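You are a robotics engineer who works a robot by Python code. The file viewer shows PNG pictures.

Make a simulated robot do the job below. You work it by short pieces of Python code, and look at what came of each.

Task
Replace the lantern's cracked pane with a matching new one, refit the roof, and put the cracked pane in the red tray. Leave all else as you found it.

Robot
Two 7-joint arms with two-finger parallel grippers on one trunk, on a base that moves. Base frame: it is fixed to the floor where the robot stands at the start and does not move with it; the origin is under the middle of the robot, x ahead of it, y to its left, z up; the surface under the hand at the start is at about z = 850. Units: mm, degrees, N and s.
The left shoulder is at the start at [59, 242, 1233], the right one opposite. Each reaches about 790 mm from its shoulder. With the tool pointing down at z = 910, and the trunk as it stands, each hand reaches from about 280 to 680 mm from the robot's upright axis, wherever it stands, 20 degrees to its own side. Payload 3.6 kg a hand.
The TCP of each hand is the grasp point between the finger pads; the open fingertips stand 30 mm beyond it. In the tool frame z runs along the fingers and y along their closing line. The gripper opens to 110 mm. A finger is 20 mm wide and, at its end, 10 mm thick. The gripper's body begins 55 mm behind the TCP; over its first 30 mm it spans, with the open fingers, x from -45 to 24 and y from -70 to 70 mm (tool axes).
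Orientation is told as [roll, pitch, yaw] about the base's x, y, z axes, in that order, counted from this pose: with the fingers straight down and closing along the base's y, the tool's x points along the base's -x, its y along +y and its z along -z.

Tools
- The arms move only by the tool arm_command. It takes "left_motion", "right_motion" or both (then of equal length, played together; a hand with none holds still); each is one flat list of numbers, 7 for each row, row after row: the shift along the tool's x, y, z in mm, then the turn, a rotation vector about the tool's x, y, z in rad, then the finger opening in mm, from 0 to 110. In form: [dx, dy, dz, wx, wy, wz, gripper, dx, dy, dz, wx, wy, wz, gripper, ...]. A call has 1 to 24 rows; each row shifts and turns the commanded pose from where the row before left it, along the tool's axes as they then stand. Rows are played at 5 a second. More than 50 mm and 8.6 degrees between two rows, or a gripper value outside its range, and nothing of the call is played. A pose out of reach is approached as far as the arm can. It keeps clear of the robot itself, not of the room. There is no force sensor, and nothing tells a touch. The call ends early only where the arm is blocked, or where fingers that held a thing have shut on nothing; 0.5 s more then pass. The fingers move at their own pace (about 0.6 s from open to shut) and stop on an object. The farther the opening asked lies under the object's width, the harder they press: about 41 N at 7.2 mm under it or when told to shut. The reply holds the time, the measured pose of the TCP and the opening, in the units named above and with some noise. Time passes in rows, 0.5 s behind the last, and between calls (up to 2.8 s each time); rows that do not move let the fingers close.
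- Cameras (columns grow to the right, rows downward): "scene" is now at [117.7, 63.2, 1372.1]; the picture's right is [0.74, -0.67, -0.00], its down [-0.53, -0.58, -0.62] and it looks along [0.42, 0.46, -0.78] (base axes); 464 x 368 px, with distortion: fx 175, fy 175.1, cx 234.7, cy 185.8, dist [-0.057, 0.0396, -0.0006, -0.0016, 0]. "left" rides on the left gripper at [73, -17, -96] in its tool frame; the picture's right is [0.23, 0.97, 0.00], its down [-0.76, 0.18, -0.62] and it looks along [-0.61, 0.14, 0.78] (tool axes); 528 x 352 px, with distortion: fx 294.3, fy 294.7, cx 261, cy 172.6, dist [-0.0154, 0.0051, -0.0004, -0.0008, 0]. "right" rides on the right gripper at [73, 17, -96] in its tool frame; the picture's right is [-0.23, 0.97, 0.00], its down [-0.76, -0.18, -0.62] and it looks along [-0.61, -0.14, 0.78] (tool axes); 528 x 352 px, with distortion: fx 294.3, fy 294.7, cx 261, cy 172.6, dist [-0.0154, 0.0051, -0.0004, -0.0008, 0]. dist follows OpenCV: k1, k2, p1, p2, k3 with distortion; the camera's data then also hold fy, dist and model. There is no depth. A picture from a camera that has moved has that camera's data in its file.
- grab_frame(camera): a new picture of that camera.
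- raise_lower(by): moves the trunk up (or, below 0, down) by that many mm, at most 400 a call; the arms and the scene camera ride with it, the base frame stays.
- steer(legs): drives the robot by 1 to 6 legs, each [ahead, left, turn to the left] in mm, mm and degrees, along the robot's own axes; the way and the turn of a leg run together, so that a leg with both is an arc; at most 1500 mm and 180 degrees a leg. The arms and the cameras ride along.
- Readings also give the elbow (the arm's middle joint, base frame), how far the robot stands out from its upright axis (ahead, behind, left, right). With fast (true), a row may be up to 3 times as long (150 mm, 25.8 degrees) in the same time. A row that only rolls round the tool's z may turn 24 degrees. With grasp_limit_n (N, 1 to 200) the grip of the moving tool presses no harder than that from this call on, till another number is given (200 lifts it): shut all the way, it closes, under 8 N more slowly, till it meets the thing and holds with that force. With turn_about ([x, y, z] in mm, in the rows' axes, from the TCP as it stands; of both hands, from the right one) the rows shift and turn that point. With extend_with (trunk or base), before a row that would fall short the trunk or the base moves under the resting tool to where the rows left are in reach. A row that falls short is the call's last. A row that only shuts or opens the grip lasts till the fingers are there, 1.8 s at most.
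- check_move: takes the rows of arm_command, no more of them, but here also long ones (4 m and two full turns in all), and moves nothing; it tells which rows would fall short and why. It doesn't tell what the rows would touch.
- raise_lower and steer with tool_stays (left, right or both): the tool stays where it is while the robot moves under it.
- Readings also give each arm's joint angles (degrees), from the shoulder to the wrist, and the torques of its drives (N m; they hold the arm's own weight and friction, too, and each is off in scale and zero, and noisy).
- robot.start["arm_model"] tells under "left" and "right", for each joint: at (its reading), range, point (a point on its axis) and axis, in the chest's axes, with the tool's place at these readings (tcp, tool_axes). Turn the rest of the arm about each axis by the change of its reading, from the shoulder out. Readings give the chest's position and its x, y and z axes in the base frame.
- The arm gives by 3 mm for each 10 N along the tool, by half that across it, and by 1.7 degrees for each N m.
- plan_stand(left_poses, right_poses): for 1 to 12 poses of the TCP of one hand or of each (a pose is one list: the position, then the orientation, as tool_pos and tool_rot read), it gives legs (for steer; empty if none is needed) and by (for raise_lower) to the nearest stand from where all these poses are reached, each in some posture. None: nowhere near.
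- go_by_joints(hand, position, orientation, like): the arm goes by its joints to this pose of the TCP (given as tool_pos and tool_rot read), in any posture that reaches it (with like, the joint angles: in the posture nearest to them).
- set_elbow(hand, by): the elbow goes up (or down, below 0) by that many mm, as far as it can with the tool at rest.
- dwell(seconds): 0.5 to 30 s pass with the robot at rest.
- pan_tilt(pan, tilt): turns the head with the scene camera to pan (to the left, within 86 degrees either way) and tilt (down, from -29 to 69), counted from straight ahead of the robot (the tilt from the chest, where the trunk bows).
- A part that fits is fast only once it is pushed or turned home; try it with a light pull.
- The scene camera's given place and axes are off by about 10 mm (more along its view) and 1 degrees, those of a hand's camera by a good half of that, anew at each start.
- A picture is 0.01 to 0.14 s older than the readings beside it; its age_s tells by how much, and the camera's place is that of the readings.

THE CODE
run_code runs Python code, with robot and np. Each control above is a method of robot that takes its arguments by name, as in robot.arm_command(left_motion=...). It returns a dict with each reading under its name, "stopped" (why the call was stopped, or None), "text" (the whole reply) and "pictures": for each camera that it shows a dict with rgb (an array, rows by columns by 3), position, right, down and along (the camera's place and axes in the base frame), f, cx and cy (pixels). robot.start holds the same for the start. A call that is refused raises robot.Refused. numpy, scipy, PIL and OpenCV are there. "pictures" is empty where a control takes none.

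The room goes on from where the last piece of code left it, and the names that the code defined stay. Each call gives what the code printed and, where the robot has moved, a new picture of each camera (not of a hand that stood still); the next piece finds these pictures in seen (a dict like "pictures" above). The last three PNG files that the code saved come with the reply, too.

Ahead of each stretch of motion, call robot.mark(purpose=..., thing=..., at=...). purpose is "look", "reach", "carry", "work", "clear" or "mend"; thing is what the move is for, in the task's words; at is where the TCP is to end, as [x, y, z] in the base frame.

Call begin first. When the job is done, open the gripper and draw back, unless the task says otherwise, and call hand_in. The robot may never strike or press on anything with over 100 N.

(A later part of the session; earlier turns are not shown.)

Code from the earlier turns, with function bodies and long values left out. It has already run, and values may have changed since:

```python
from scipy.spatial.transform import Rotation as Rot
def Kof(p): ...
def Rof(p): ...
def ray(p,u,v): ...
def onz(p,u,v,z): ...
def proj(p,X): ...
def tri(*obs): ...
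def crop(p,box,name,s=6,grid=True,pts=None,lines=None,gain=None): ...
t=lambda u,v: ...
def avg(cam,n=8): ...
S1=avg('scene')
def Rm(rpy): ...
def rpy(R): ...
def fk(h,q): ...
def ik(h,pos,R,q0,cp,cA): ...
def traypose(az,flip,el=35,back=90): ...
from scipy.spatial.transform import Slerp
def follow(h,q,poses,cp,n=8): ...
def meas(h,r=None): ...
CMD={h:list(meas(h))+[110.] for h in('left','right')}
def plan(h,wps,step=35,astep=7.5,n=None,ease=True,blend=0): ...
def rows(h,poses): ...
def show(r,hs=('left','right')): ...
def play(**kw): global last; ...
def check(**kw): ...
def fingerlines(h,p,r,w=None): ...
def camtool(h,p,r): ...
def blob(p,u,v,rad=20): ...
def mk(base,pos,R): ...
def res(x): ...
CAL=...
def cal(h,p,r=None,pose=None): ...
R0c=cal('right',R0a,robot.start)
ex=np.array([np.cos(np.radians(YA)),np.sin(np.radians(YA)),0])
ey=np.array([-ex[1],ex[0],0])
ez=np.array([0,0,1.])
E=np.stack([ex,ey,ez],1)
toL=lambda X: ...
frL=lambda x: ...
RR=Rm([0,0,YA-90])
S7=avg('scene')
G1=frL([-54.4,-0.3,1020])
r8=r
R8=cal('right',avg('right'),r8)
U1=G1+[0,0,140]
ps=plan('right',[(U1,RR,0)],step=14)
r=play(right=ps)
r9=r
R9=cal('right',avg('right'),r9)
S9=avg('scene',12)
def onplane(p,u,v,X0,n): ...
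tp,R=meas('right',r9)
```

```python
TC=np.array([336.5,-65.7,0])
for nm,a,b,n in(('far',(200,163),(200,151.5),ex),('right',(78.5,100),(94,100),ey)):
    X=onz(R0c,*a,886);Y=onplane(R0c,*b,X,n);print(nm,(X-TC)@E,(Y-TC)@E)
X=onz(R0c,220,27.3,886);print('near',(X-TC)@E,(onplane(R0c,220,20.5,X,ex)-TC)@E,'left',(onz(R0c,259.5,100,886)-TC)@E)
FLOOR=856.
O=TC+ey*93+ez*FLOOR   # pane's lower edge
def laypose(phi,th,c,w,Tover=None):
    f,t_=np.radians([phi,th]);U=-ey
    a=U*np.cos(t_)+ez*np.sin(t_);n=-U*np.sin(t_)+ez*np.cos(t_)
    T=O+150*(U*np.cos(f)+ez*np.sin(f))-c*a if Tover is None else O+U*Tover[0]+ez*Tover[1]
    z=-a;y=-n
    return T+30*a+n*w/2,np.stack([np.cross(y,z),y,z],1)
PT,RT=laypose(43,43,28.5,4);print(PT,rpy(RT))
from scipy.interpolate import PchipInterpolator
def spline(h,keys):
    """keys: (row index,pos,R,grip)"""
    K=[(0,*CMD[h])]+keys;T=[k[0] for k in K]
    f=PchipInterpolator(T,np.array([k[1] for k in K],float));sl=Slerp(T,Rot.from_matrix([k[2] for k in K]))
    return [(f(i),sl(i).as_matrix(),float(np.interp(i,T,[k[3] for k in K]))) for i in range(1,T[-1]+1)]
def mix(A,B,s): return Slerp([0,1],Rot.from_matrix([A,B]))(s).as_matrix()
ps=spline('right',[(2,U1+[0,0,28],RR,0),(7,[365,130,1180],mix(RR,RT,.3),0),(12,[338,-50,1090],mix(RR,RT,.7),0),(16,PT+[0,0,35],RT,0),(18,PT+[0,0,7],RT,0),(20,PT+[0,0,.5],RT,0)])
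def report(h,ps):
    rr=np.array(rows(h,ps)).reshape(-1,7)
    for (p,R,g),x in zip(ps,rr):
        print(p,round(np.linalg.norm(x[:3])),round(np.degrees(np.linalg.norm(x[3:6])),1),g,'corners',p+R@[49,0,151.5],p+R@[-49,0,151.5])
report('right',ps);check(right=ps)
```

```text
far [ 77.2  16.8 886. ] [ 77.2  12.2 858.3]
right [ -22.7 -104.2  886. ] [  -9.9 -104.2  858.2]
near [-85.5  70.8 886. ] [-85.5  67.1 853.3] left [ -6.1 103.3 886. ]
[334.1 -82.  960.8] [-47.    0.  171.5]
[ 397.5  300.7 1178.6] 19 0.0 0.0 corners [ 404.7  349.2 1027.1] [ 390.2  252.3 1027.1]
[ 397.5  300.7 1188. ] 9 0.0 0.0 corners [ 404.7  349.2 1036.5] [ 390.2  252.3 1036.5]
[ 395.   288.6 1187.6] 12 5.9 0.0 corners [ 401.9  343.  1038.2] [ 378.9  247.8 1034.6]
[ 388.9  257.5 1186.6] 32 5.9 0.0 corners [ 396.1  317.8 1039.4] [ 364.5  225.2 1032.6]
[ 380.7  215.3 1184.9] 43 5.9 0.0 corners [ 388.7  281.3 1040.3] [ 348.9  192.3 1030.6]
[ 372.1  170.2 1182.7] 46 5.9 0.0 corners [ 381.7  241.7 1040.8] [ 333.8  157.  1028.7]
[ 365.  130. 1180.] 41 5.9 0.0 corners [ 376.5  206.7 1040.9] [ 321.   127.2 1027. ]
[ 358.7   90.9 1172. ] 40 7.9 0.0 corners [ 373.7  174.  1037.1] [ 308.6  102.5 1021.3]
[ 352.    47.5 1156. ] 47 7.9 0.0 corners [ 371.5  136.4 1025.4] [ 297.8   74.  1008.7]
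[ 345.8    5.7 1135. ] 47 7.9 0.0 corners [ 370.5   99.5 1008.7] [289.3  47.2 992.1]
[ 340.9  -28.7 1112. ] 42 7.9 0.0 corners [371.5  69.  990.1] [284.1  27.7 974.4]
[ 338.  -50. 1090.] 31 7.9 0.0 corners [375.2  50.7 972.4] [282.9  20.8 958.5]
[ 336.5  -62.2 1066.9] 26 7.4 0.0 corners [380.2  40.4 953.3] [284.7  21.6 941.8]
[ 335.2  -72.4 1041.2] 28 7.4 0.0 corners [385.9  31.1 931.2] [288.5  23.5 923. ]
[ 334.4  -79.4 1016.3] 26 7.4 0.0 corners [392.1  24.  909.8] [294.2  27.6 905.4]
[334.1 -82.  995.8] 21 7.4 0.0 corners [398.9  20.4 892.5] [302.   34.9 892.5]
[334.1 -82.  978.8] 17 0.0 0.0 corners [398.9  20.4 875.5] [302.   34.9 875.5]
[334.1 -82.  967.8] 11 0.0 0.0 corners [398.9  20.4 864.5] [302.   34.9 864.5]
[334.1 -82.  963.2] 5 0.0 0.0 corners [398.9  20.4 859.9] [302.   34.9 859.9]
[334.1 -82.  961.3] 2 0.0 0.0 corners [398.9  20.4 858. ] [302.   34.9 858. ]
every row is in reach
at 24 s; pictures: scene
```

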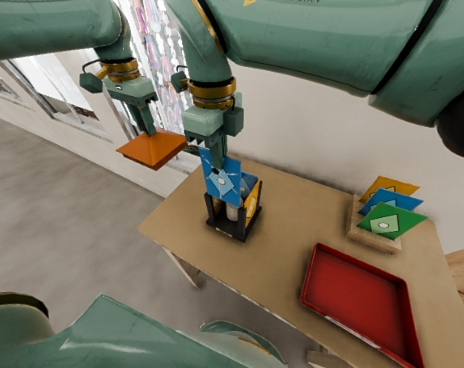

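```python
FLOOR=857.;O=TC+ey*90-ex*3+ez*FLOOR
PT,RT=laypose(43,43,28.5,4)
ps=spline('right',[(2,U1+[0,0,28],RR,0),(7,[365,130,1180],mix(RR,RT,.3),0),(12,[336,-55,1090],mix(RR,RT,.7),0),(16,PT+[0,0,35],RT,0),(18,PT+[0,0,7],RT,0),(20,PT+[0,0,.5],RT,0)])
robot.mark(purpose='carry',thing='cracked pane',at=list(PT))
r=play(right=ps);r10=r
R10=cal('right',avg('right'),r10);S10=avg('scene')
crop(S10,(270,190,464,368),'a.png',6,gain=0.7)
crop(R10,(0,0,528,352),'b.png',3,gain=0.8)
```

```text
t 28.3 stopped None
right [332.9, -82.7, 964.6] [-46.8, 0.1, 171.5] grip 3.4 cmd [330.7 -84.5 962.3] [-47.    0.  171.5]
   q [36.2, 82.0, -56.9, 128.2, -84.9, 46.6, 19.7] tau [8.05, 9.09, 8.79, 1.04, 0.42, -0.26, 0.15] elbow [103.4, -404.0, 1181.7]
at 28 s; pictures: scene, right, a.png, b.png
```

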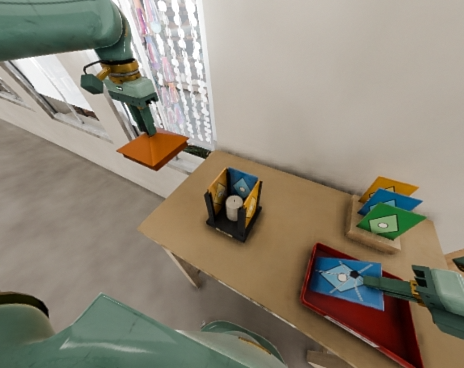

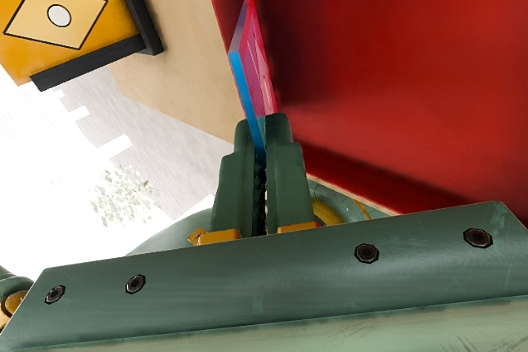

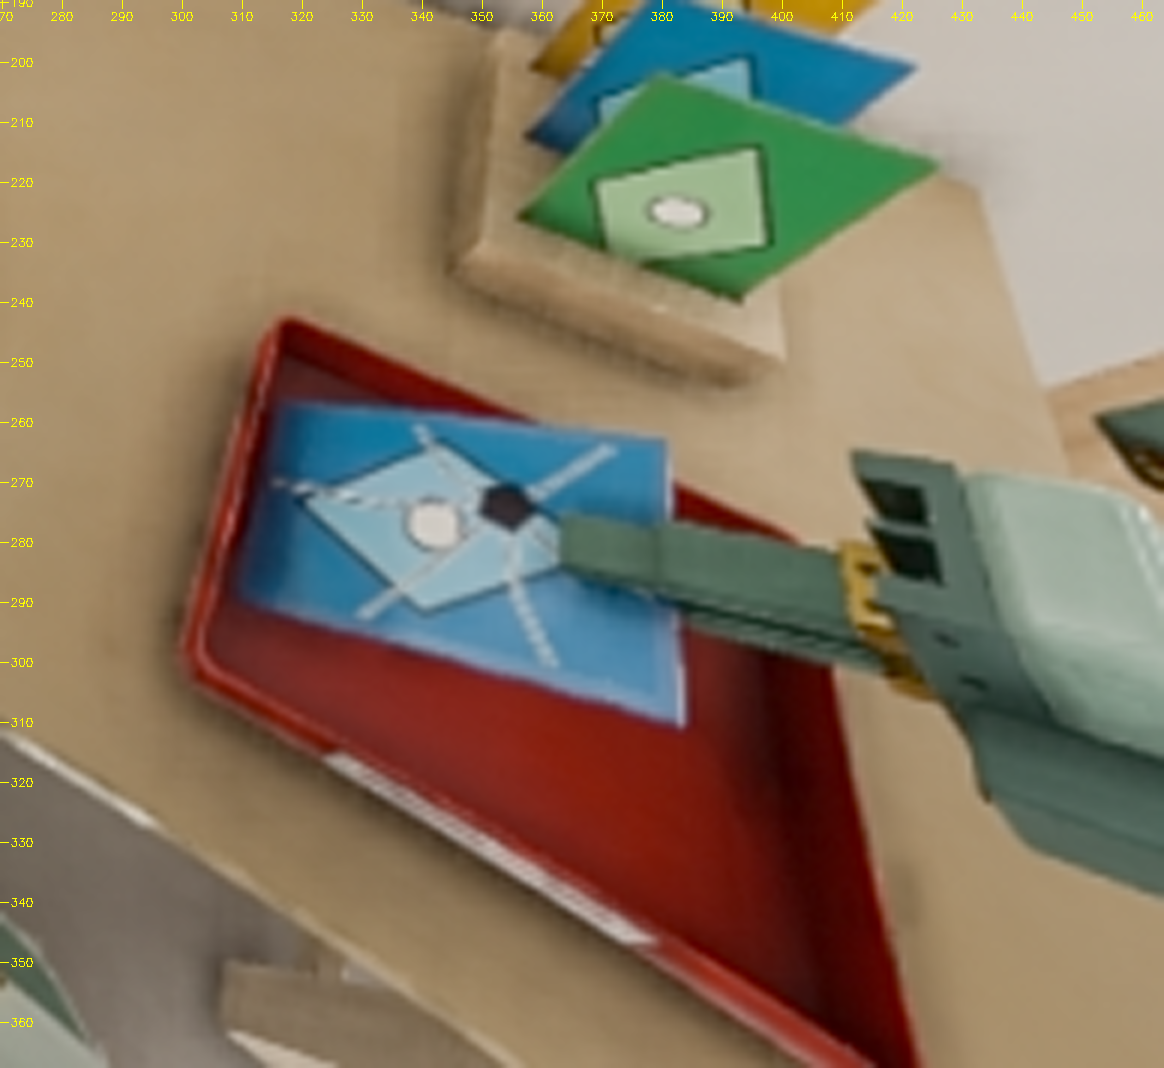

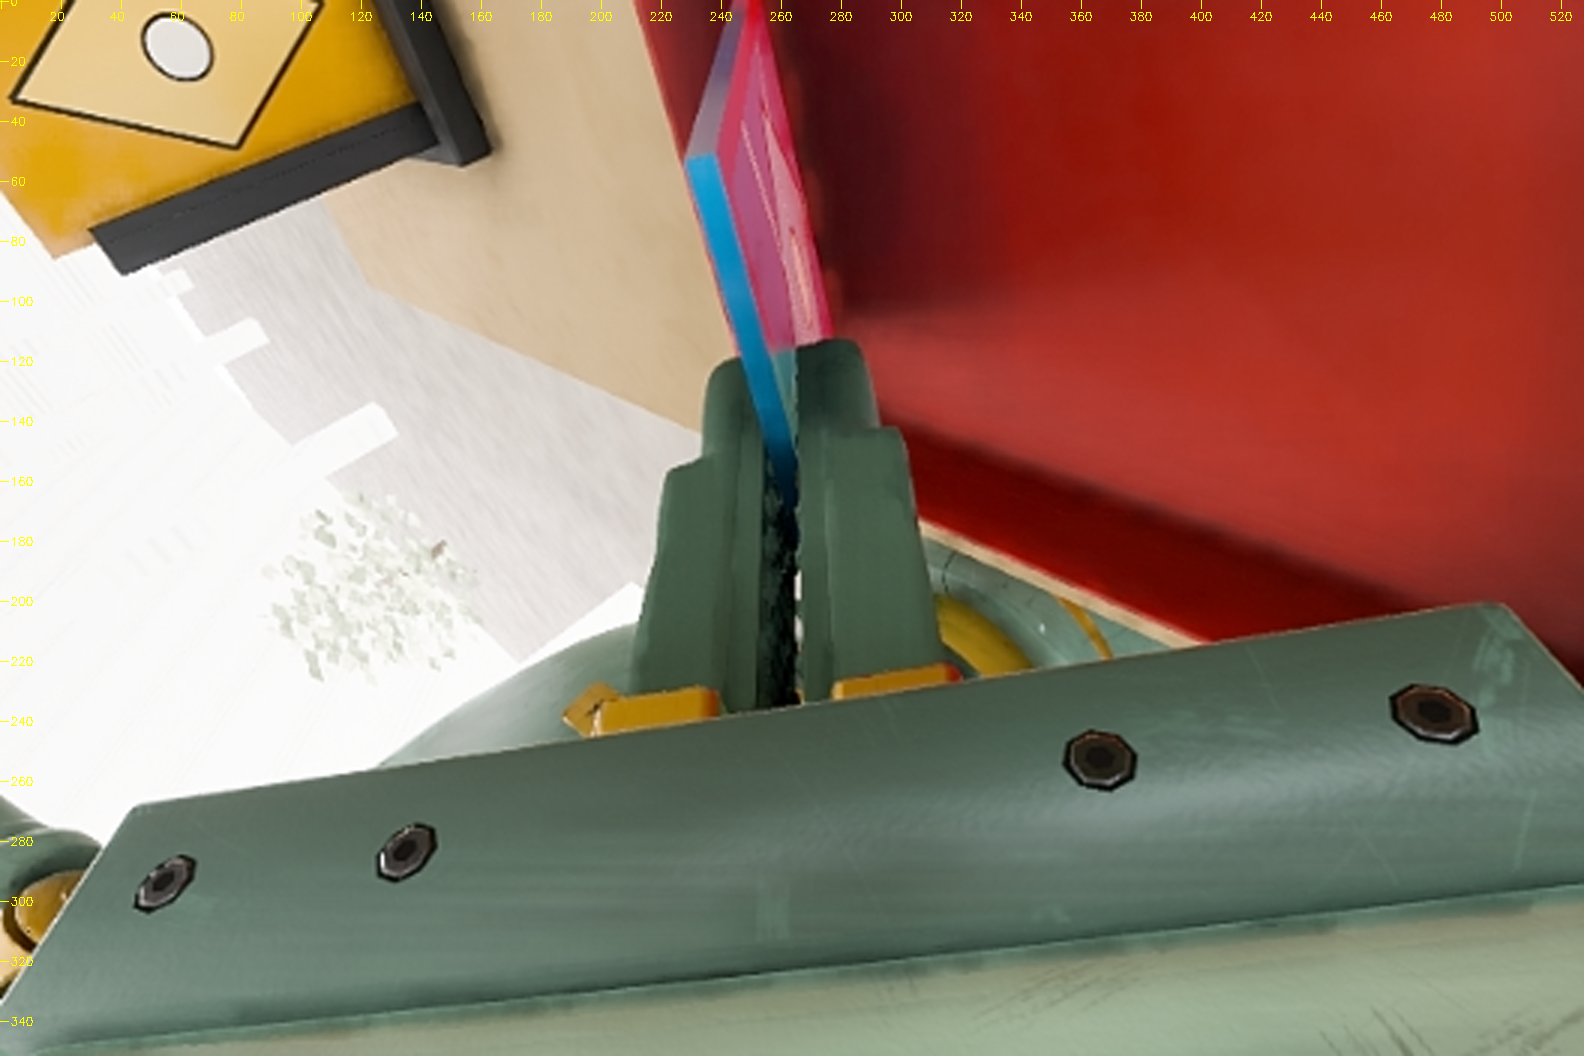

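```python
O=O-[0,0,2.0]
seq=[(43,43,28.5,4,None,0),(42,43,28,18,None,18),(39,44,27,32,None,32),(34,46,27,44,None,44),(28,48,26,52,None,52),(22,51,25,56,None,56),(17,53,24,56,None,56),(13,55,23,56,None,56),
(0,55,0,56,(138,12),56),(0,55,0,56,(144,11.5),56),(0,55,0,56,(150,11.5),56),(0,56,0,56,(157,11.5),56)]
ps=[(*laypose(a,b,c,w,T),g) for a,b,c,w,T,g in seq]
for p,R,g in ps:
    f=lambda y,z:((p+R@[0,y,z]-O)@np.stack([-ey,ez],1))
    print(p,f(g/2,30),f(g/2+10,30),f(g/2+15,12),f(g/2+15,-20),f(70,-55))
check(right=ps)
robot.mark(purpose='carry',thing='cracked pane',at=list(ps[-1][0]))
r=play(right=ps);r11=r
R11=cal('right',avg('right'),r11);S11=avg('scene')
crop(S11,(270,190,464,368),'a.png',6,gain=0.7)
crop(R11,(0,0,528,352),'b.png',3,gain=0.8)
```

```text
[330.7 -84.5 959.8] [87.5 84.3] [94.3 77. ] [110.9  85.6] [134.3 107.5] [197.4  91.1]
[331.1 -81.9 963.3] [91.  81.3] [97.8 74. ] [114.4  82.6] [137.8 104.4] [194.8  94.6]
[330.9 -82.7 963. ] [97.1 75.6] [104.1  68.4] [120.5  77.4] [143.5  99.6] [195.8  95.8]
[330.5 -85.6 956.3] [105.6  64.5] [112.8  57.5] [128.9  67. ] [151.1  90. ] [199.2  92.3]
[329.7 -90.8 945.8] [115.   51.1] [122.5  44.4] [138.2  54.4] [159.6  78.2] [204.6  84.8]
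[329.  -95.4 932.7] [123.3  36.8] [131.1  30.5] [146.3  41.3] [166.5  66.2] [209.5  76.4]
[328.4 -99.6 920.5] [129.   24.7] [137.   18.7] [151.8  30. ] [171.1  55.6] [213.7  67.3]
[ 328.  -102.1  910.5] [133.   14.9] [141.2   9.2] [155.6  21. ] [173.9  47.3] [216.1  60.4]
[ 327.3 -107.1  907.6] [138.  12.] [146.2   6.3] [160.6  18.1] [179.   44.4] [221.2  57.5]
[ 326.4 -113.   907.1] [144.   11.5] [152.2   5.8] [166.6  17.6] [185.   43.9] [227.2  57. ]
[ 325.5 -118.9  907.1] [150.   11.5] [158.2   5.8] [172.6  17.6] [191.   43.9] [233.2  57. ]
[ 324.6 -125.2  907. ] [157.   11.5] [165.3   5.9] [179.5  18. ] [197.4  44.6] [239.4  58.5]
every row is in reach
t 31.0 stopped None
right [325.1, -125.1, 909.3] [-34.0, 0.0, 171.5] grip 55.4 cmd [ 324.6 -125.2  907. ] [-34.   -0.  171.5]
   q [35.1, 81.3, -60.6, 124.6, -101.0, 51.8, 24.3] tau [8.36, 10.34, 8.23, 0.91, 0.21, -0.01, 0.11] elbow [102.7, -400.9, 1180.0]
at 31 s; pictures: scene, right, a.png, b.png
```

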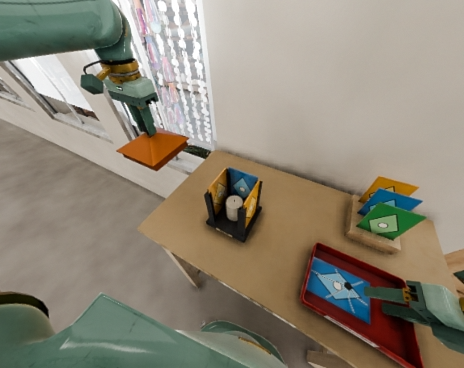

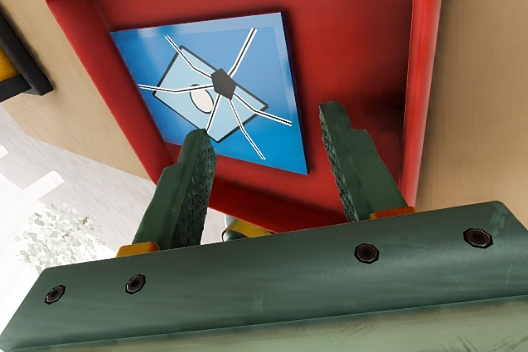

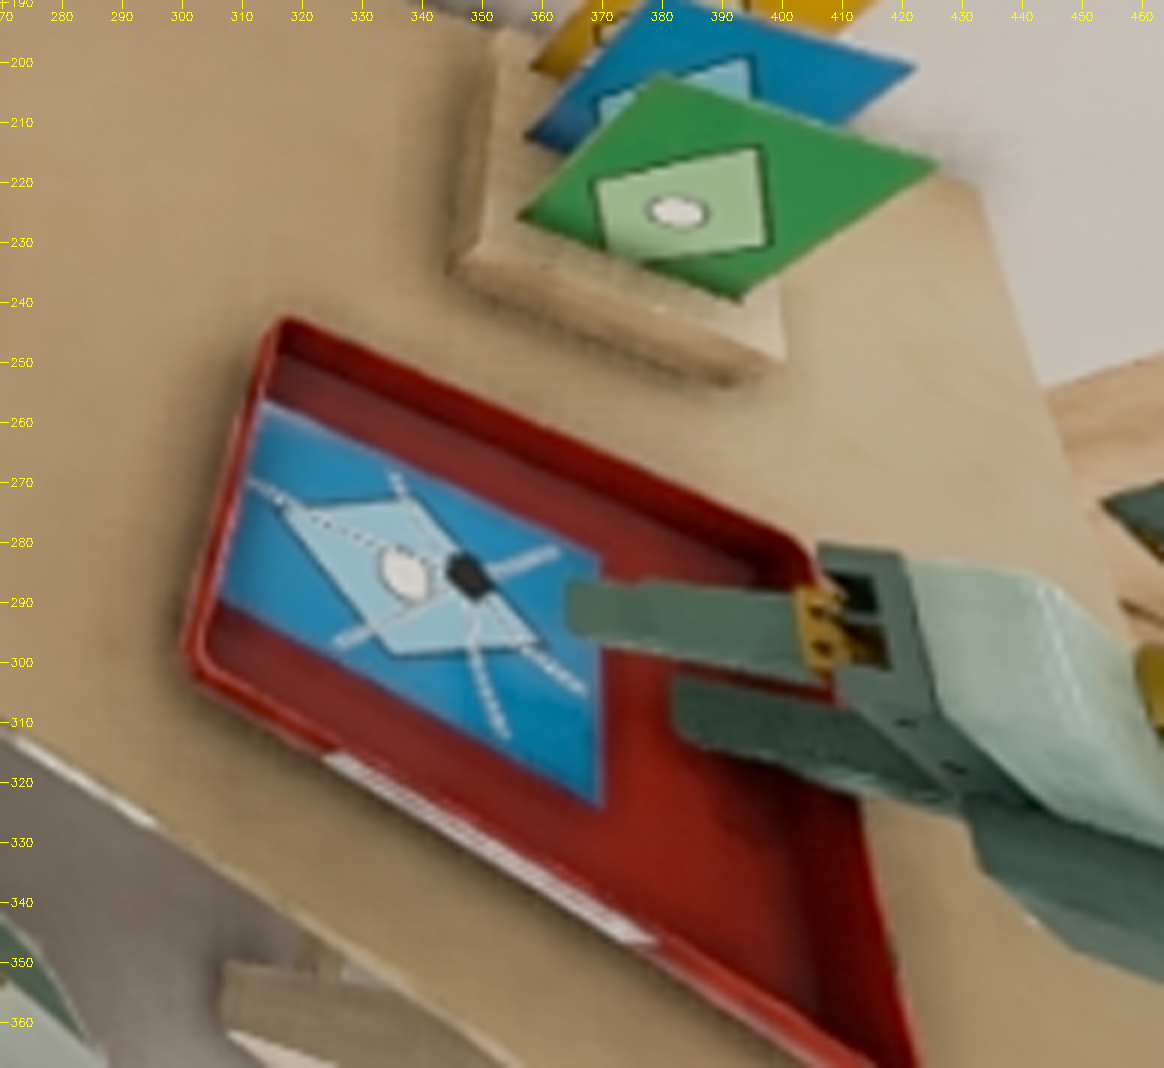

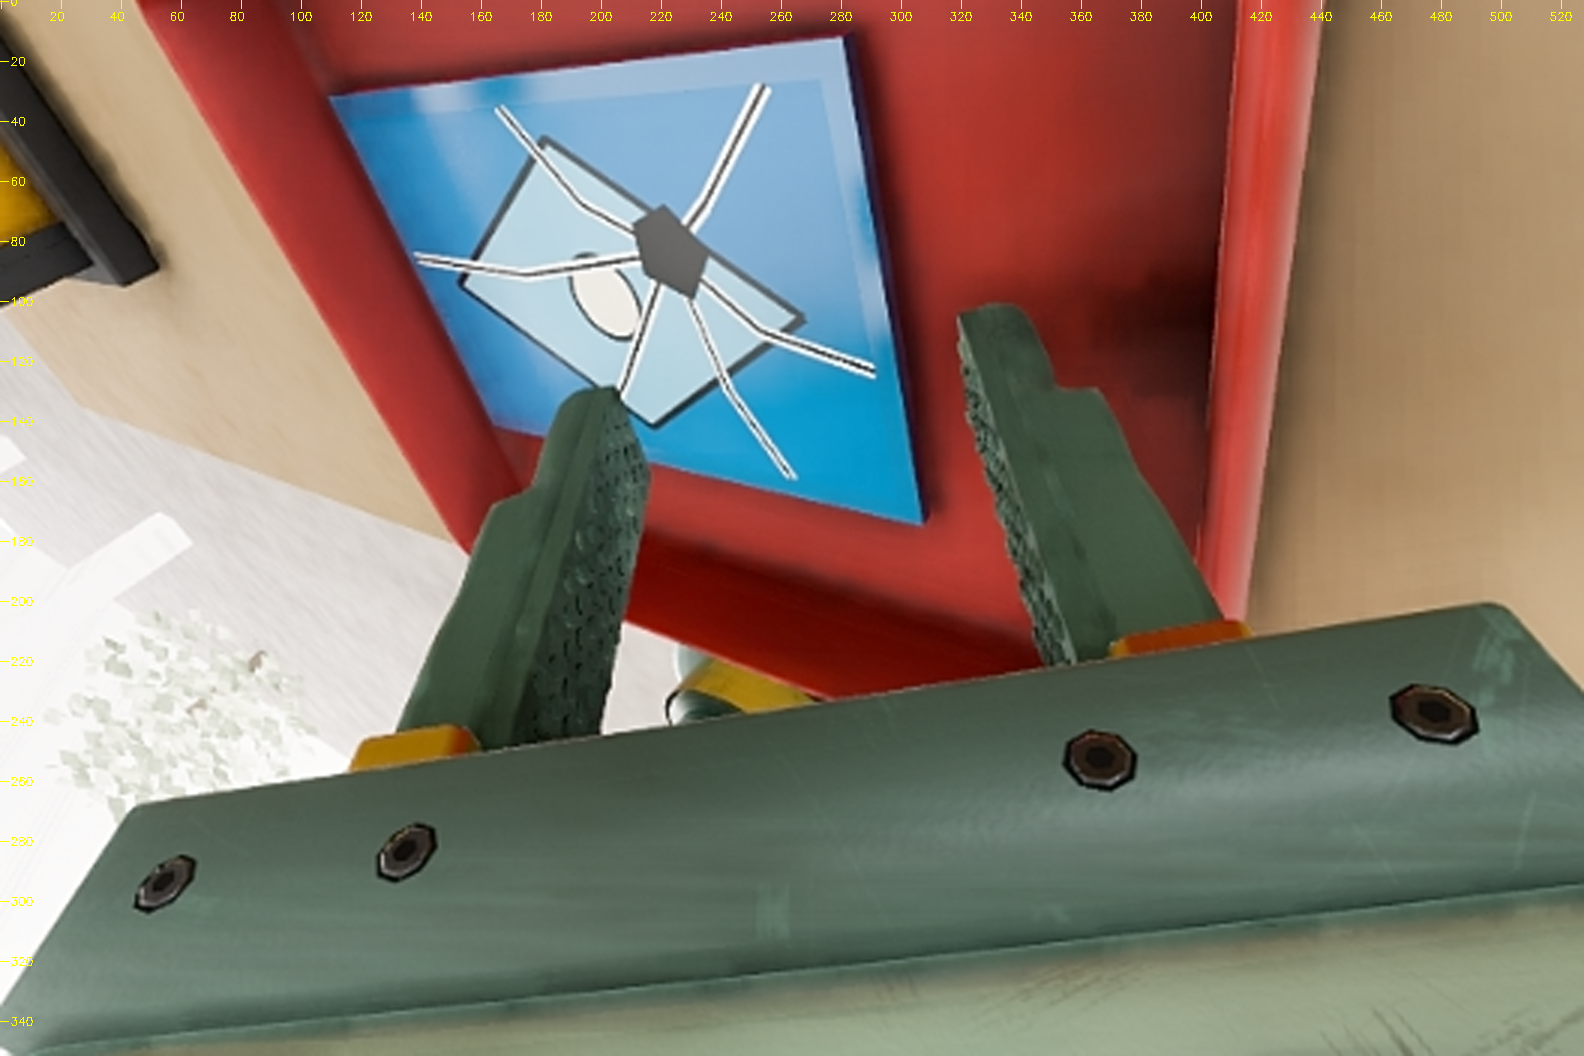

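```python
H2=np.array([578,-145,1072.]);p0,Ra=CMD['right'][:2]
ps=spline('right',[(1,p0+[0,0,16],Ra,56),(2,p0+[2,0,48],mix(Ra,RR,.05),54),(6,[400,-132,1060],mix(Ra,RR,.40),44),(10,[520,-141,1085],mix(Ra,RR,.75),36),(13,H2,RR,34)])
report('right',ps);check(right=ps)
robot.mark(purpose='reach',thing='new blue pane',at=list(H2))
r=play(right=ps);r12=r
R12=cal('right',avg('right'),r12);S12=avg('scene')
crop(S12,(330,120,464,270),'a.png',7,gain=0.7)
crop(R12,(0,0,528,352),'b.png',3,gain=0.8)
```

```text
[ 324.6 -125.2  923. ] 16 0.0 56.0 corners [385.6 -48.6 797.4] [288.6 -34.1 797.4]
[ 326.6 -125.2  955. ] 32 4.7 54.0 corners [384.2 -47.4 828.5] [286.4 -40.4 826.4]
[ 335.5 -125.9  986.1] 32 8.3 51.5 corners [387.  -46.8 857.8] [289.4 -52.9 852.3]
[ 353.5 -127.6 1017.2] 36 8.3 49.0 corners [398.8 -48.  886.9] [303.1 -67.4 878.6]
[ 376.3 -129.8 1043.4] 35 8.3 46.5 corners [415.6 -50.7 911. ] [323.6 -83.  900.7]
[ 400. -132. 1060.] 29 8.3 44.0 corners [433.4 -54.2 925.1] [347.  -98.9 913.6]
[ 427.2 -134.2 1069.6] 29 8.3 42.0 corners [455.1 -58.6 932.2] [ 375.7 -114.9  920.1]
[ 459.8 -136.6 1077.5] 34 8.3 40.0 corners [482.5 -64.1 937.6] [ 411.8 -131.   925.8]
[ 492.4 -139.  1083. ] 33 8.3 38.0 corners [510.6 -70.3 940.5] [ 449.8 -146.5  929.7]
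[ 520. -141. 1085.] 28 8.3 36.0 corners [534.3 -76.8 940. ] [ 484.5 -160.7  931.1]
[ 542.1 -142.6 1083.6] 22 7.9 35.333333333333336 corners [553.3 -83.2 936.3] [ 514.8 -173.1  929.7]
[ 561.6 -143.9 1079.3] 20 7.9 34.666666666666664 corners [570.4 -89.8 929.8] [ 543.7 -184.1  926.3]
[ 578. -145. 1072.] 18 7.9 34.0 corners [585.2 -96.5 920.5] [ 570.8 -193.5  920.5]
every row is in reach
t 34.1 stopped None
right [576.6, -143.7, 1073.0] [0.1, -0.2, -98.1] grip 34.7 cmd [ 578. -145. 1072.] [  0.    0.  -98.5]
   q [97.1, 39.1, -85.4, 71.4, -130.4, 116.9, -89.0] tau [20.42, 0.53, 9.66, -1.13, -0.27, 0.05, 0.17] elbow [317.7, -270.4, 1239.6]
at 34 s; pictures: scene, right, a.png, b.png
```

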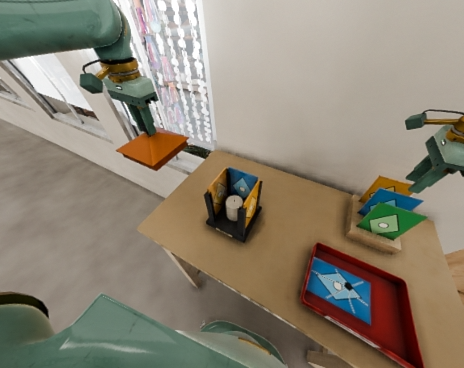

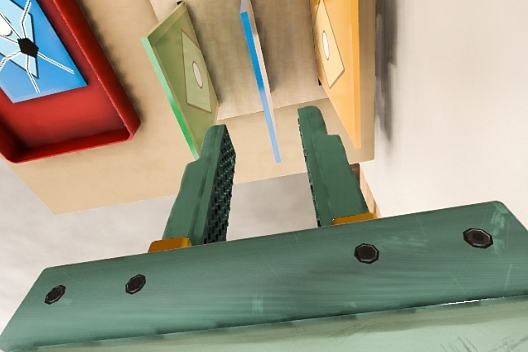

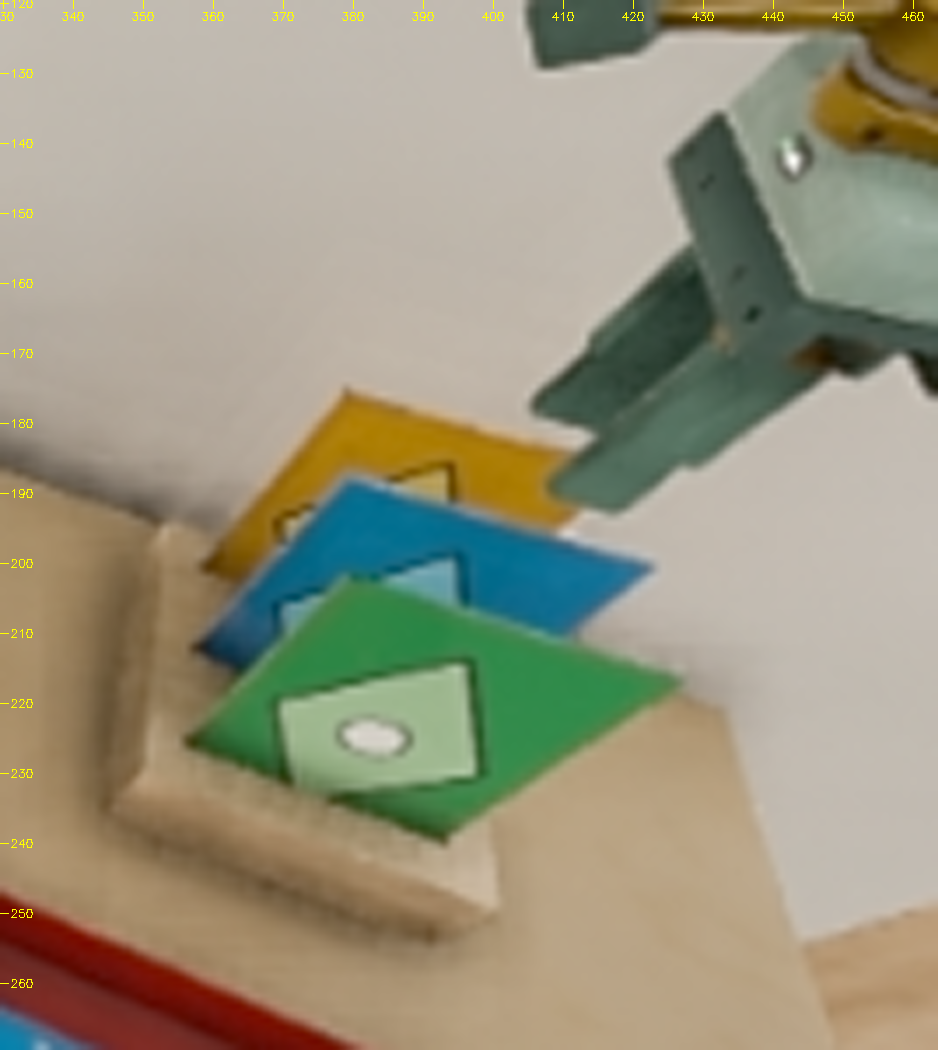

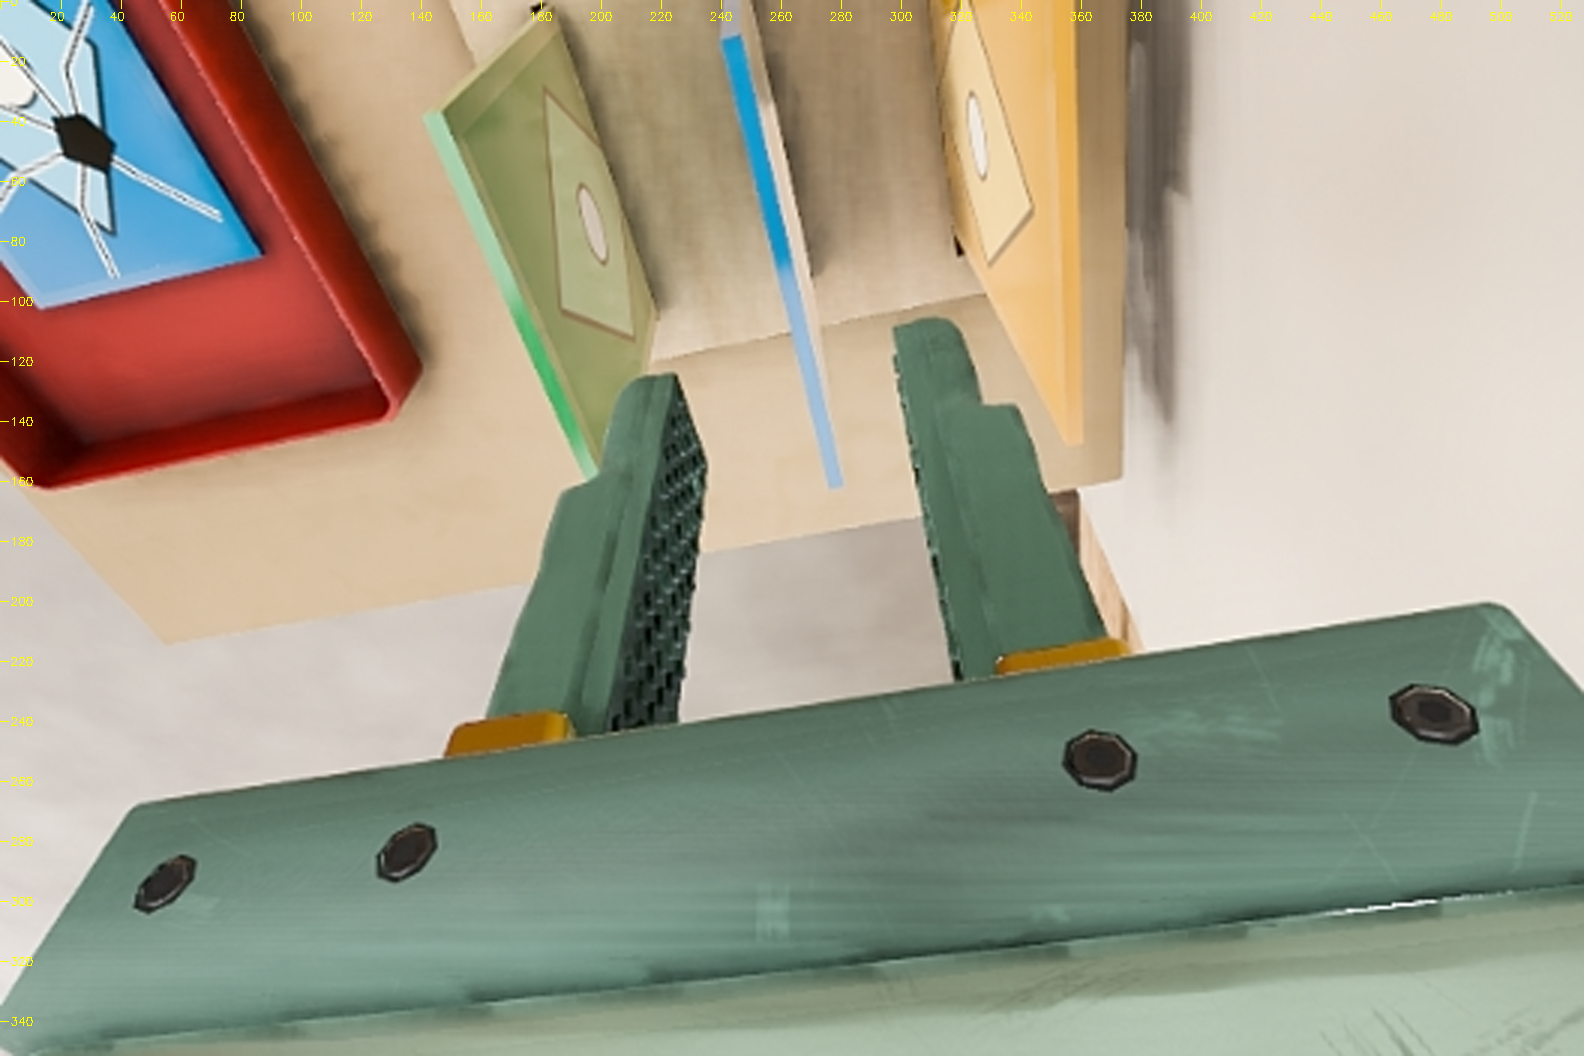

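```python
crop(R12,(225,0,285,60),'a.png',14)
crop(R12,(245,70,305,170),'b.png',10)
tp,R=meas('right',r12)
for z in(1003,1006,1009,1012):
    c=np.array([(onz(R12,*q,z)-tp)@E for q in[(240,13),(246.7,11.3),(275.7,162.7),(281,161.7)]]);print(z,c.tolist().__repr__()[:0],c.ravel(),c[:2,1].mean()-c[2:,1].mean(),c.mean(0))
for z in (885,890):
    print([(onz(R12,*q,z)-tp)@E for q in[(271,92),(262,50),(319,85),(180,2)]])
```

```text
1003  [ -2.   48.2 -70.    1.5  48.2 -70.   -2.1 -49.2 -70.    1.7 -49.2 -70. ] 97.33312860827819 [ -0.2  -0.5 -70. ]
1006  [ -1.7  48.6 -67.    1.8  48.6 -67.   -1.8 -47.  -67.    1.9 -46.9 -67. ] 95.59106696108083 [  0.1   0.8 -67. ]
1009  [ -1.4  49.1 -64.    2.   49.1 -64.   -1.5 -44.8 -64.    2.2 -44.7 -64. ] 93.84900531388351 [  0.3   2.2 -64. ]
1012  [ -1.1  49.6 -61.    2.3  49.6 -61.   -1.2 -42.5 -61.    2.4 -42.5 -61. ] 92.10694366668613 [  0.6   3.5 -61. ]
[array([  -1.9,  -47.3, -188. ]), array([  -1.9,   -5.1, -188. ]), array([  46.7,  -50.6, -188. ]), array([ -61.5,   48.6, -188. ])]
[array([  -1.6,  -45.2, -183. ]), array([  -1.6,   -3.7, -183. ]), array([  46.1,  -48.4, -183. ]), array([ -60.2,   49.1, -183. ])]
at 34 s; pictures: a.png, b.png
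```

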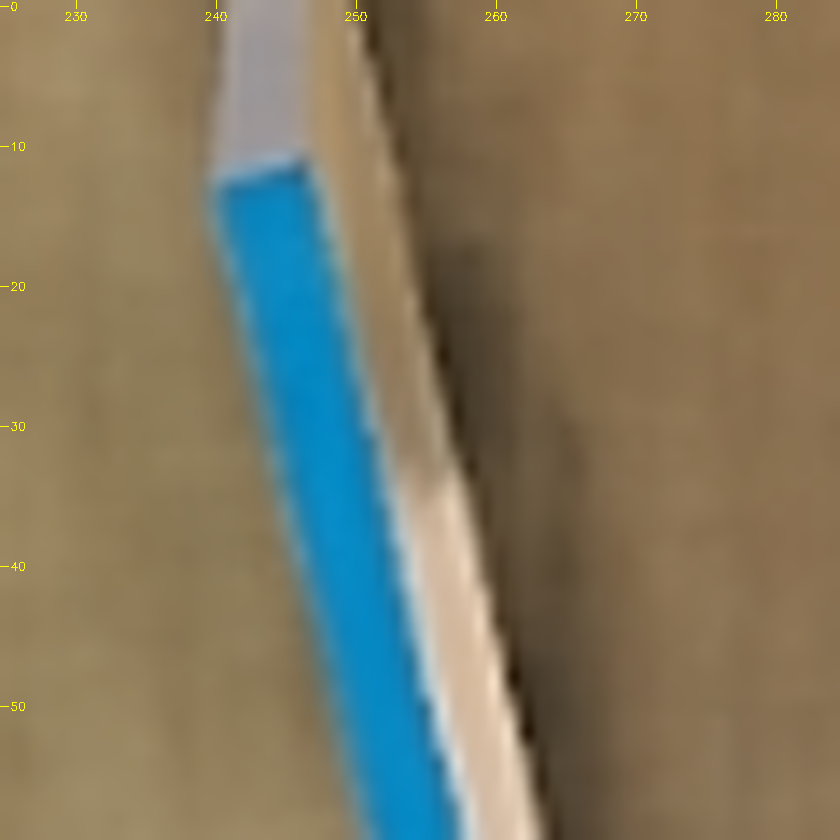

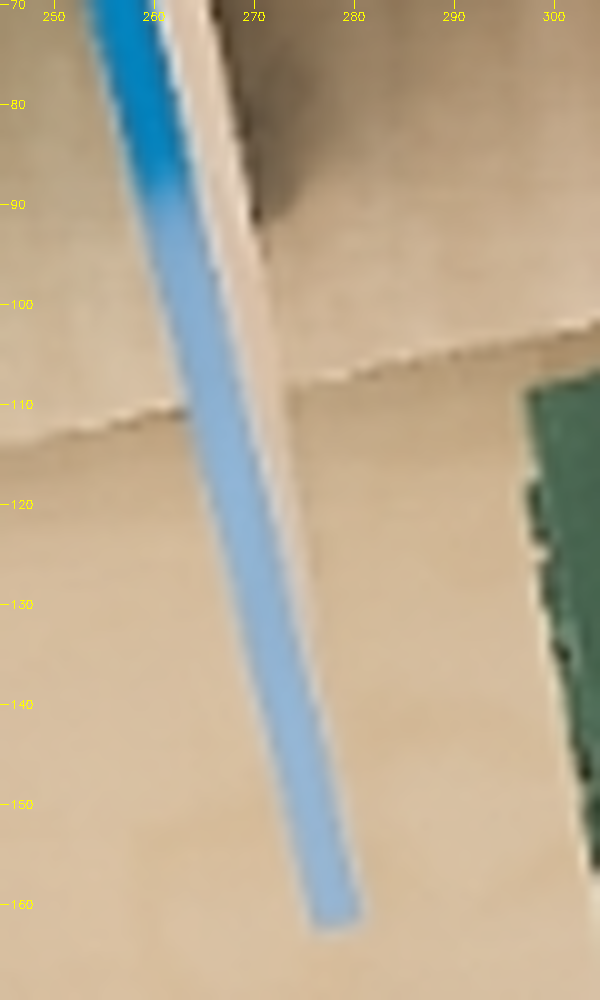

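```python
def edge(p,v,u0,u1,f):
    s=f(p['rgb'][v-1:v+2,u0:u1].mean(0));d=np.abs(np.diff(s));i=d.argmax();lo,hi=max(i-1,0),min(i+2,len(d))
    return u0+0.5+(d[lo:hi]*np.arange(lo,hi)).sum()/d[lo:hi].sum()
TCAM=mk(R9,*CAL['right'])
for v in (10,30,50,80,100):
    uc=int(252+v*25/112);u=edge(R9,v,uc-2,uc+5,lambda c:c[:,2]);print(v,round(u,1),onz(TCAM,u,v,151.5))
for v in (20,40,60,80):
    uc=int(250+v*20/92);u=edge(R12,v,uc-1,uc+5,lambda c:c.sum(1));print(v,round(u,1),(onz(R12,u,v,882)-tp)@E)
```

```text
10 255.2 [ 35.1   1.5 151.5]
30 259.5 [ 20.8   1.4 151.5]
50 263.8 [  5.3   1.4 151.5]
80 271.4 [-20.5   2.3 151.5]
100 274.7 [-39.3   1.5 151.5]
20 254.3 [  -3.2   20.7 -191. ]
40 258.8 [  -3.1    3.4 -191. ]
60 263.1 [  -3.1  -15.2 -191. ]
80 267.5 [  -3.   -35.4 -191. ]
at 34 s; pictures: none, as the robot has not moved
```

```python
G2=H2+ex*-4.7+ey*-0.5;G2[2]=1005
robot.mark(purpose='reach',thing='new blue pane',at=list(G2))
r=play(right=plan('right',[(G2,RR,22)],step=22)+[(G2,RR,0.)],grasp_limit_n=25);r13=r
R13=cal('right',avg('right'),r13);S13=avg('scene')
crop(R13,(130,0,400,260),'a.png',4,gain=0.65)
crop(R13,(215,25,265,75),'b.png',16);crop(R9,(215,25,265,75),'c.png',16)
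```

```text
t 36.4 stopped None
right [575.1, -143.3, 1007.4] [-0.2, -0.2, -98.4] grip 3.2 cmd [ 573.3 -144.8 1005. ] [  0.    0.  -98.5]
   q [89.0, 39.3, -84.4, 72.0, -130.5, 108.7, -84.2] tau [23.09, 0.8, 9.94, -1.37, -0.51, -0.26, 0.08] elbow [314.9, -270.1, 1205.8]
at 36 s; pictures: scene, right, a.png, b.png, c.png
```

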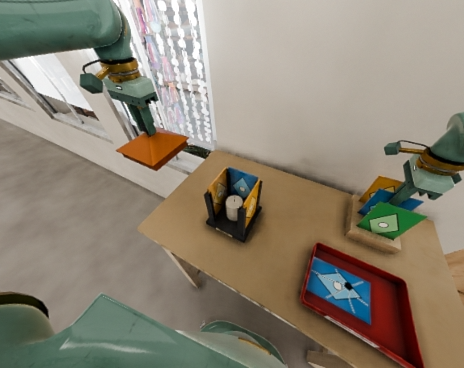

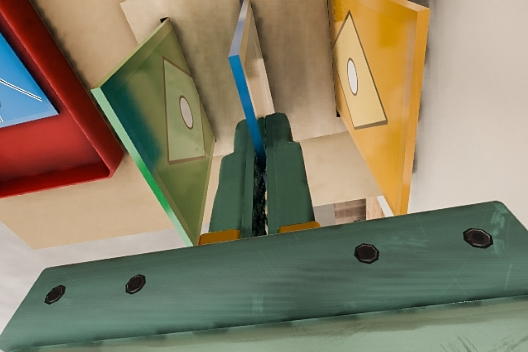

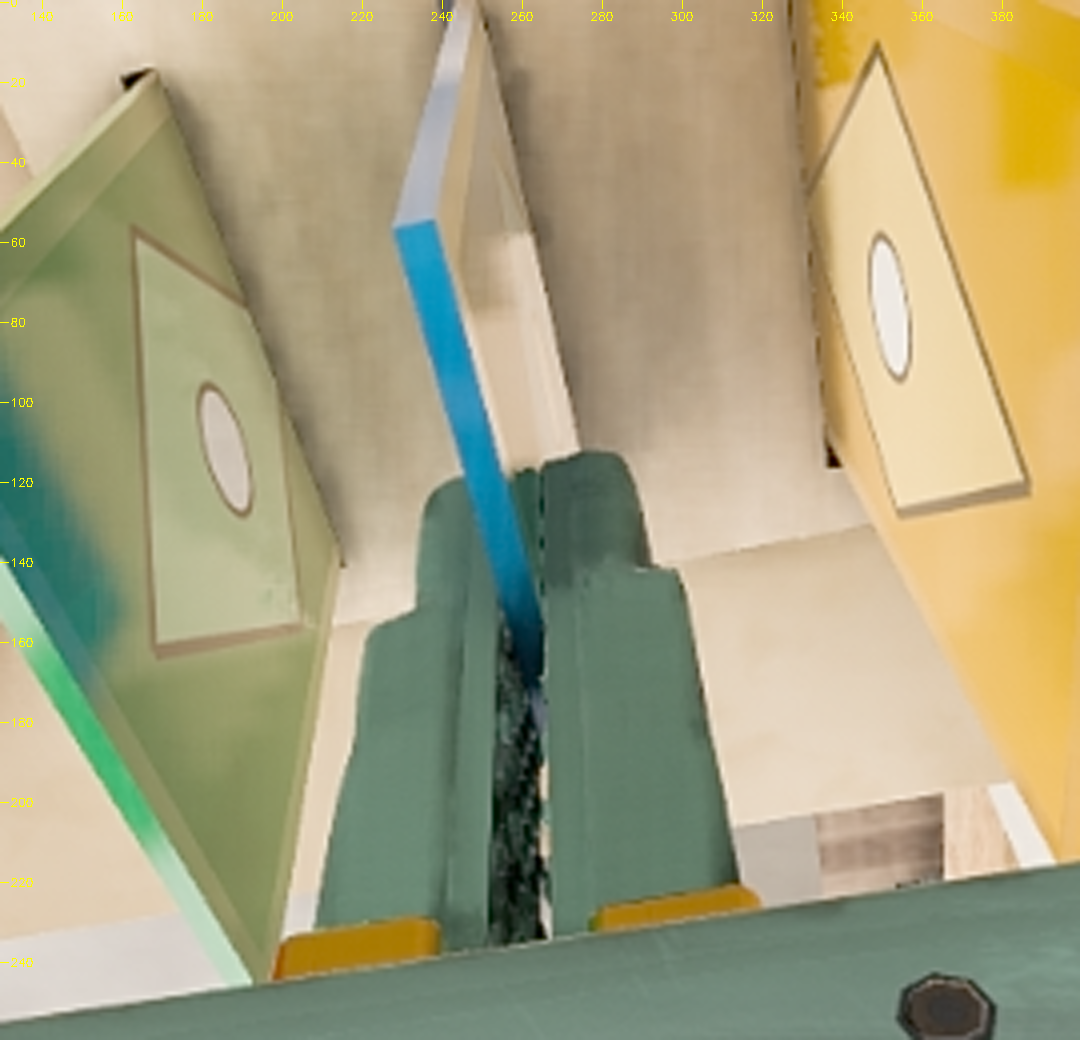

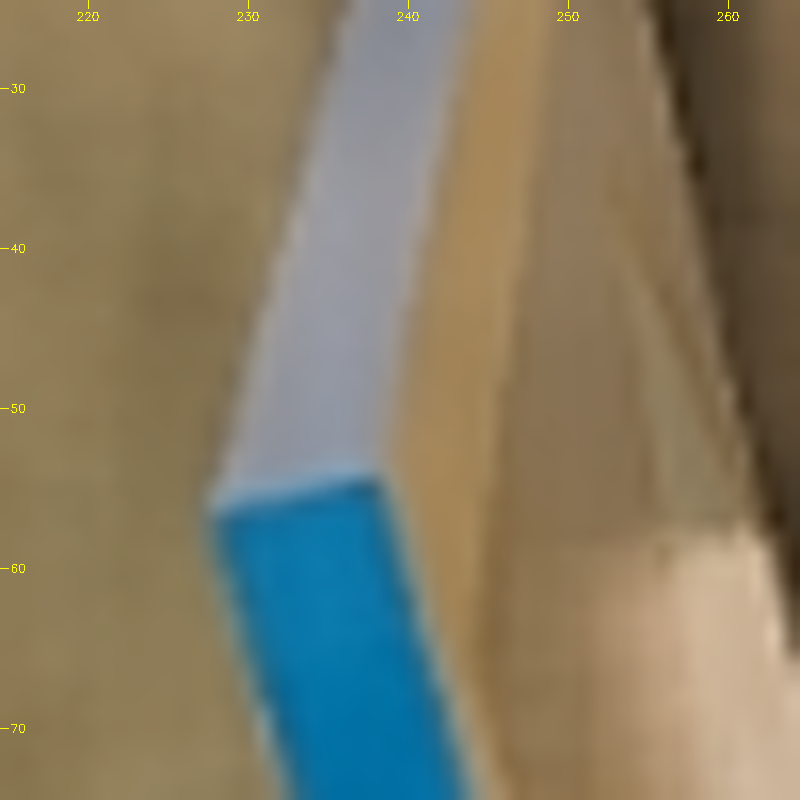

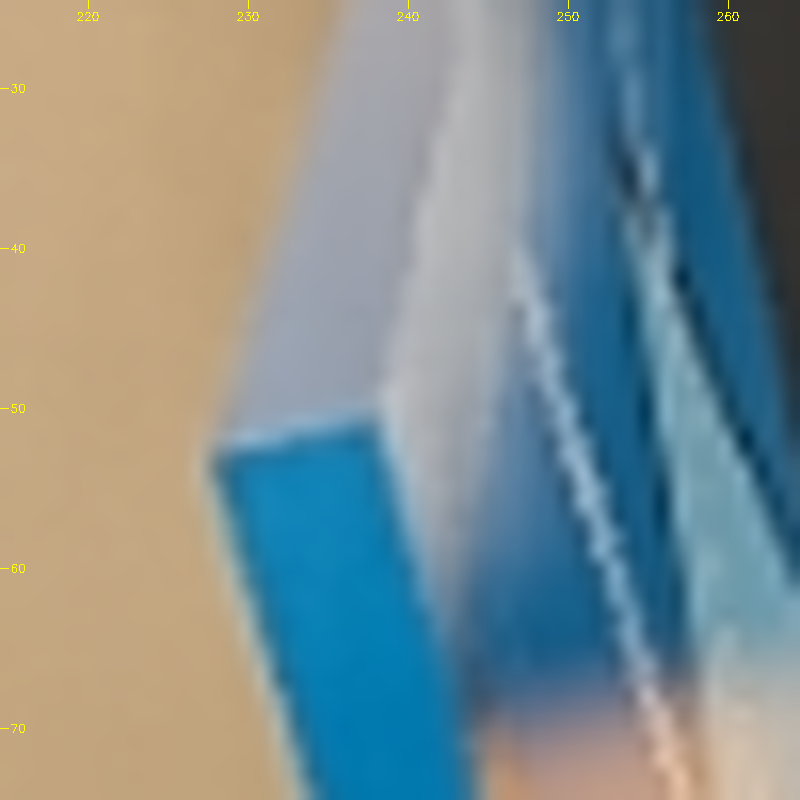

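```python
ps=spline('right',[(1,G2+[0,0,8],RR,0),(2,G2+[0,0,24],RR,0),(4,G2+[0,0,72],RR,0),(7,G2+ey*45+[0,0,165],RR,0),(10,G2+ey*160-ex*60+[0,0,185],RR,0),(15,U1-ey*110+ex*45+[0,0,30],RR,0),(18,U1-ey*14+ex*3+[0,0,28],RR,0),(19,U1+[0,0,22],RR,0),(20,U1+[0,0,9],RR,0),(21,U1+[0,0,2],RR,0),(22,U1,RR,0)])
report('right',ps);check(right=ps)
assert np.linalg.norm(np.array(rows('right',ps)).reshape(-1,7)[:,:3],axis=1).max()<50
robot.mark(purpose='carry',thing='new blue pane',at=list(U1))
r=play(right=ps);r14=r
R14=cal('right',avg('right'),r14);S14=avg('scene',12)
crop(R14,(130,0,400,260),'a.png',4,gain=0.65)
crop(S14,(175,110,280,250),'b.png',8,gain=0.7)
```

```text
[ 573.3 -144.8 1013. ] 8 0.0 0.0 corners [580.5 -96.3 861.5] [ 566.  -193.3  861.5]
[ 573.3 -144.8 1029. ] 16 0.0 0.0 corners [580.5 -96.3 877.5] [ 566.  -193.3  877.5]
[ 573.3 -144.8 1051. ] 22 0.0 0.0 corners [580.5 -96.3 899.5] [ 566.  -193.3  899.5]
[ 573.3 -144.8 1077. ] 26 0.0 0.0 corners [580.5 -96.3 925.5] [ 566.  -193.3  925.5]
[ 575.  -138.1 1110.6] 34 0.0 0.0 corners [582.2 -89.6 959.1] [ 567.8 -186.6  959.1]
[ 578.2 -121.5 1147. ] 40 0.0 0.0 corners [585.4 -73.  995.5] [ 571.  -170.   995.5]
[ 579.9 -100.3 1170. ] 31 0.0 0.0 corners [ 587.2  -51.8 1018.5] [ 572.7 -148.8 1018.5]
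[ 572.7  -67.  1180.1] 36 0.0 0.0 corners [ 580.   -18.5 1028.6] [ 565.5 -115.4 1028.6]
[ 556.1  -20.9 1187.3] 49 0.0 0.0 corners [ 563.4   27.6 1035.8] [ 548.9  -69.4 1035.8]
[ 537.6   22.3 1190. ] 47 0.0 0.0 corners [ 544.8   70.8 1038.5] [ 530.3  -26.2 1038.5]
[ 517.1   57.4 1190. ] 41 0.0 0.0 corners [ 524.3  105.8 1038.5] [ 509.8    8.9 1038.5]
[ 492.    90.1 1190. ] 41 0.0 0.0 corners [ 499.2  138.6 1038.5] [ 484.7   41.6 1038.5]
[ 465.9  121.6 1190. ] 41 0.0 0.0 corners [ 473.2  170.1 1038.5] [ 458.7   73.1 1038.5]
[ 442.6  153.  1190. ] 39 0.0 0.0 corners [ 449.9  201.4 1038.5] [ 435.4  104.5 1038.5]
[ 425.7  185.3 1190. ] 37 0.0 0.0 corners [ 432.9  233.8 1038.5] [ 418.5  136.8 1038.5]
[ 413.4  222.1 1189.8] 39 0.0 0.0 corners [ 420.6  270.6 1038.3] [ 406.1  173.6 1038.3]
[ 403.3  259.2 1189.1] 38 0.0 0.0 corners [ 410.5  307.7 1037.6] [ 396.1  210.8 1037.6]
[ 398.4  286.5 1188. ] 28 0.0 0.0 corners [ 405.6  334.9 1036.5] [ 391.1  238.  1036.5]
[ 397.5  300.7 1182. ] 16 0.0 0.0 corners [ 404.7  349.2 1030.5] [ 390.2  252.3 1030.5]
[ 397.5  300.7 1169. ] 13 0.0 0.0 corners [ 404.7  349.2 1017.5] [ 390.2  252.3 1017.5]
[ 397.5  300.7 1162. ] 7 0.0 0.0 corners [ 404.7  349.2 1010.5] [ 390.2  252.3 1010.5]
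[ 397.5  300.7 1160. ] 2 0.0 0.0 corners [ 404.7  349.2 1008.5] [ 390.2  252.3 1008.5]
every row is in reach
t 41.1 stopped None
right [397.5, 301.8, 1158.9] [0.2, 0.1, -98.4] grip 3.2 cmd [ 397.5  300.7 1160. ] [  0.    0.  -98.5]
   q [105.0, -17.8, -76.5, 66.1, -133.5, 129.5, -43.2] tau [17.65, 2.97, 9.47, -1.56, -0.19, 0.12, 0.15] elbow [342.4, 24.6, 1284.6]
at 41 s; pictures: scene, right, a.png, b.png
```

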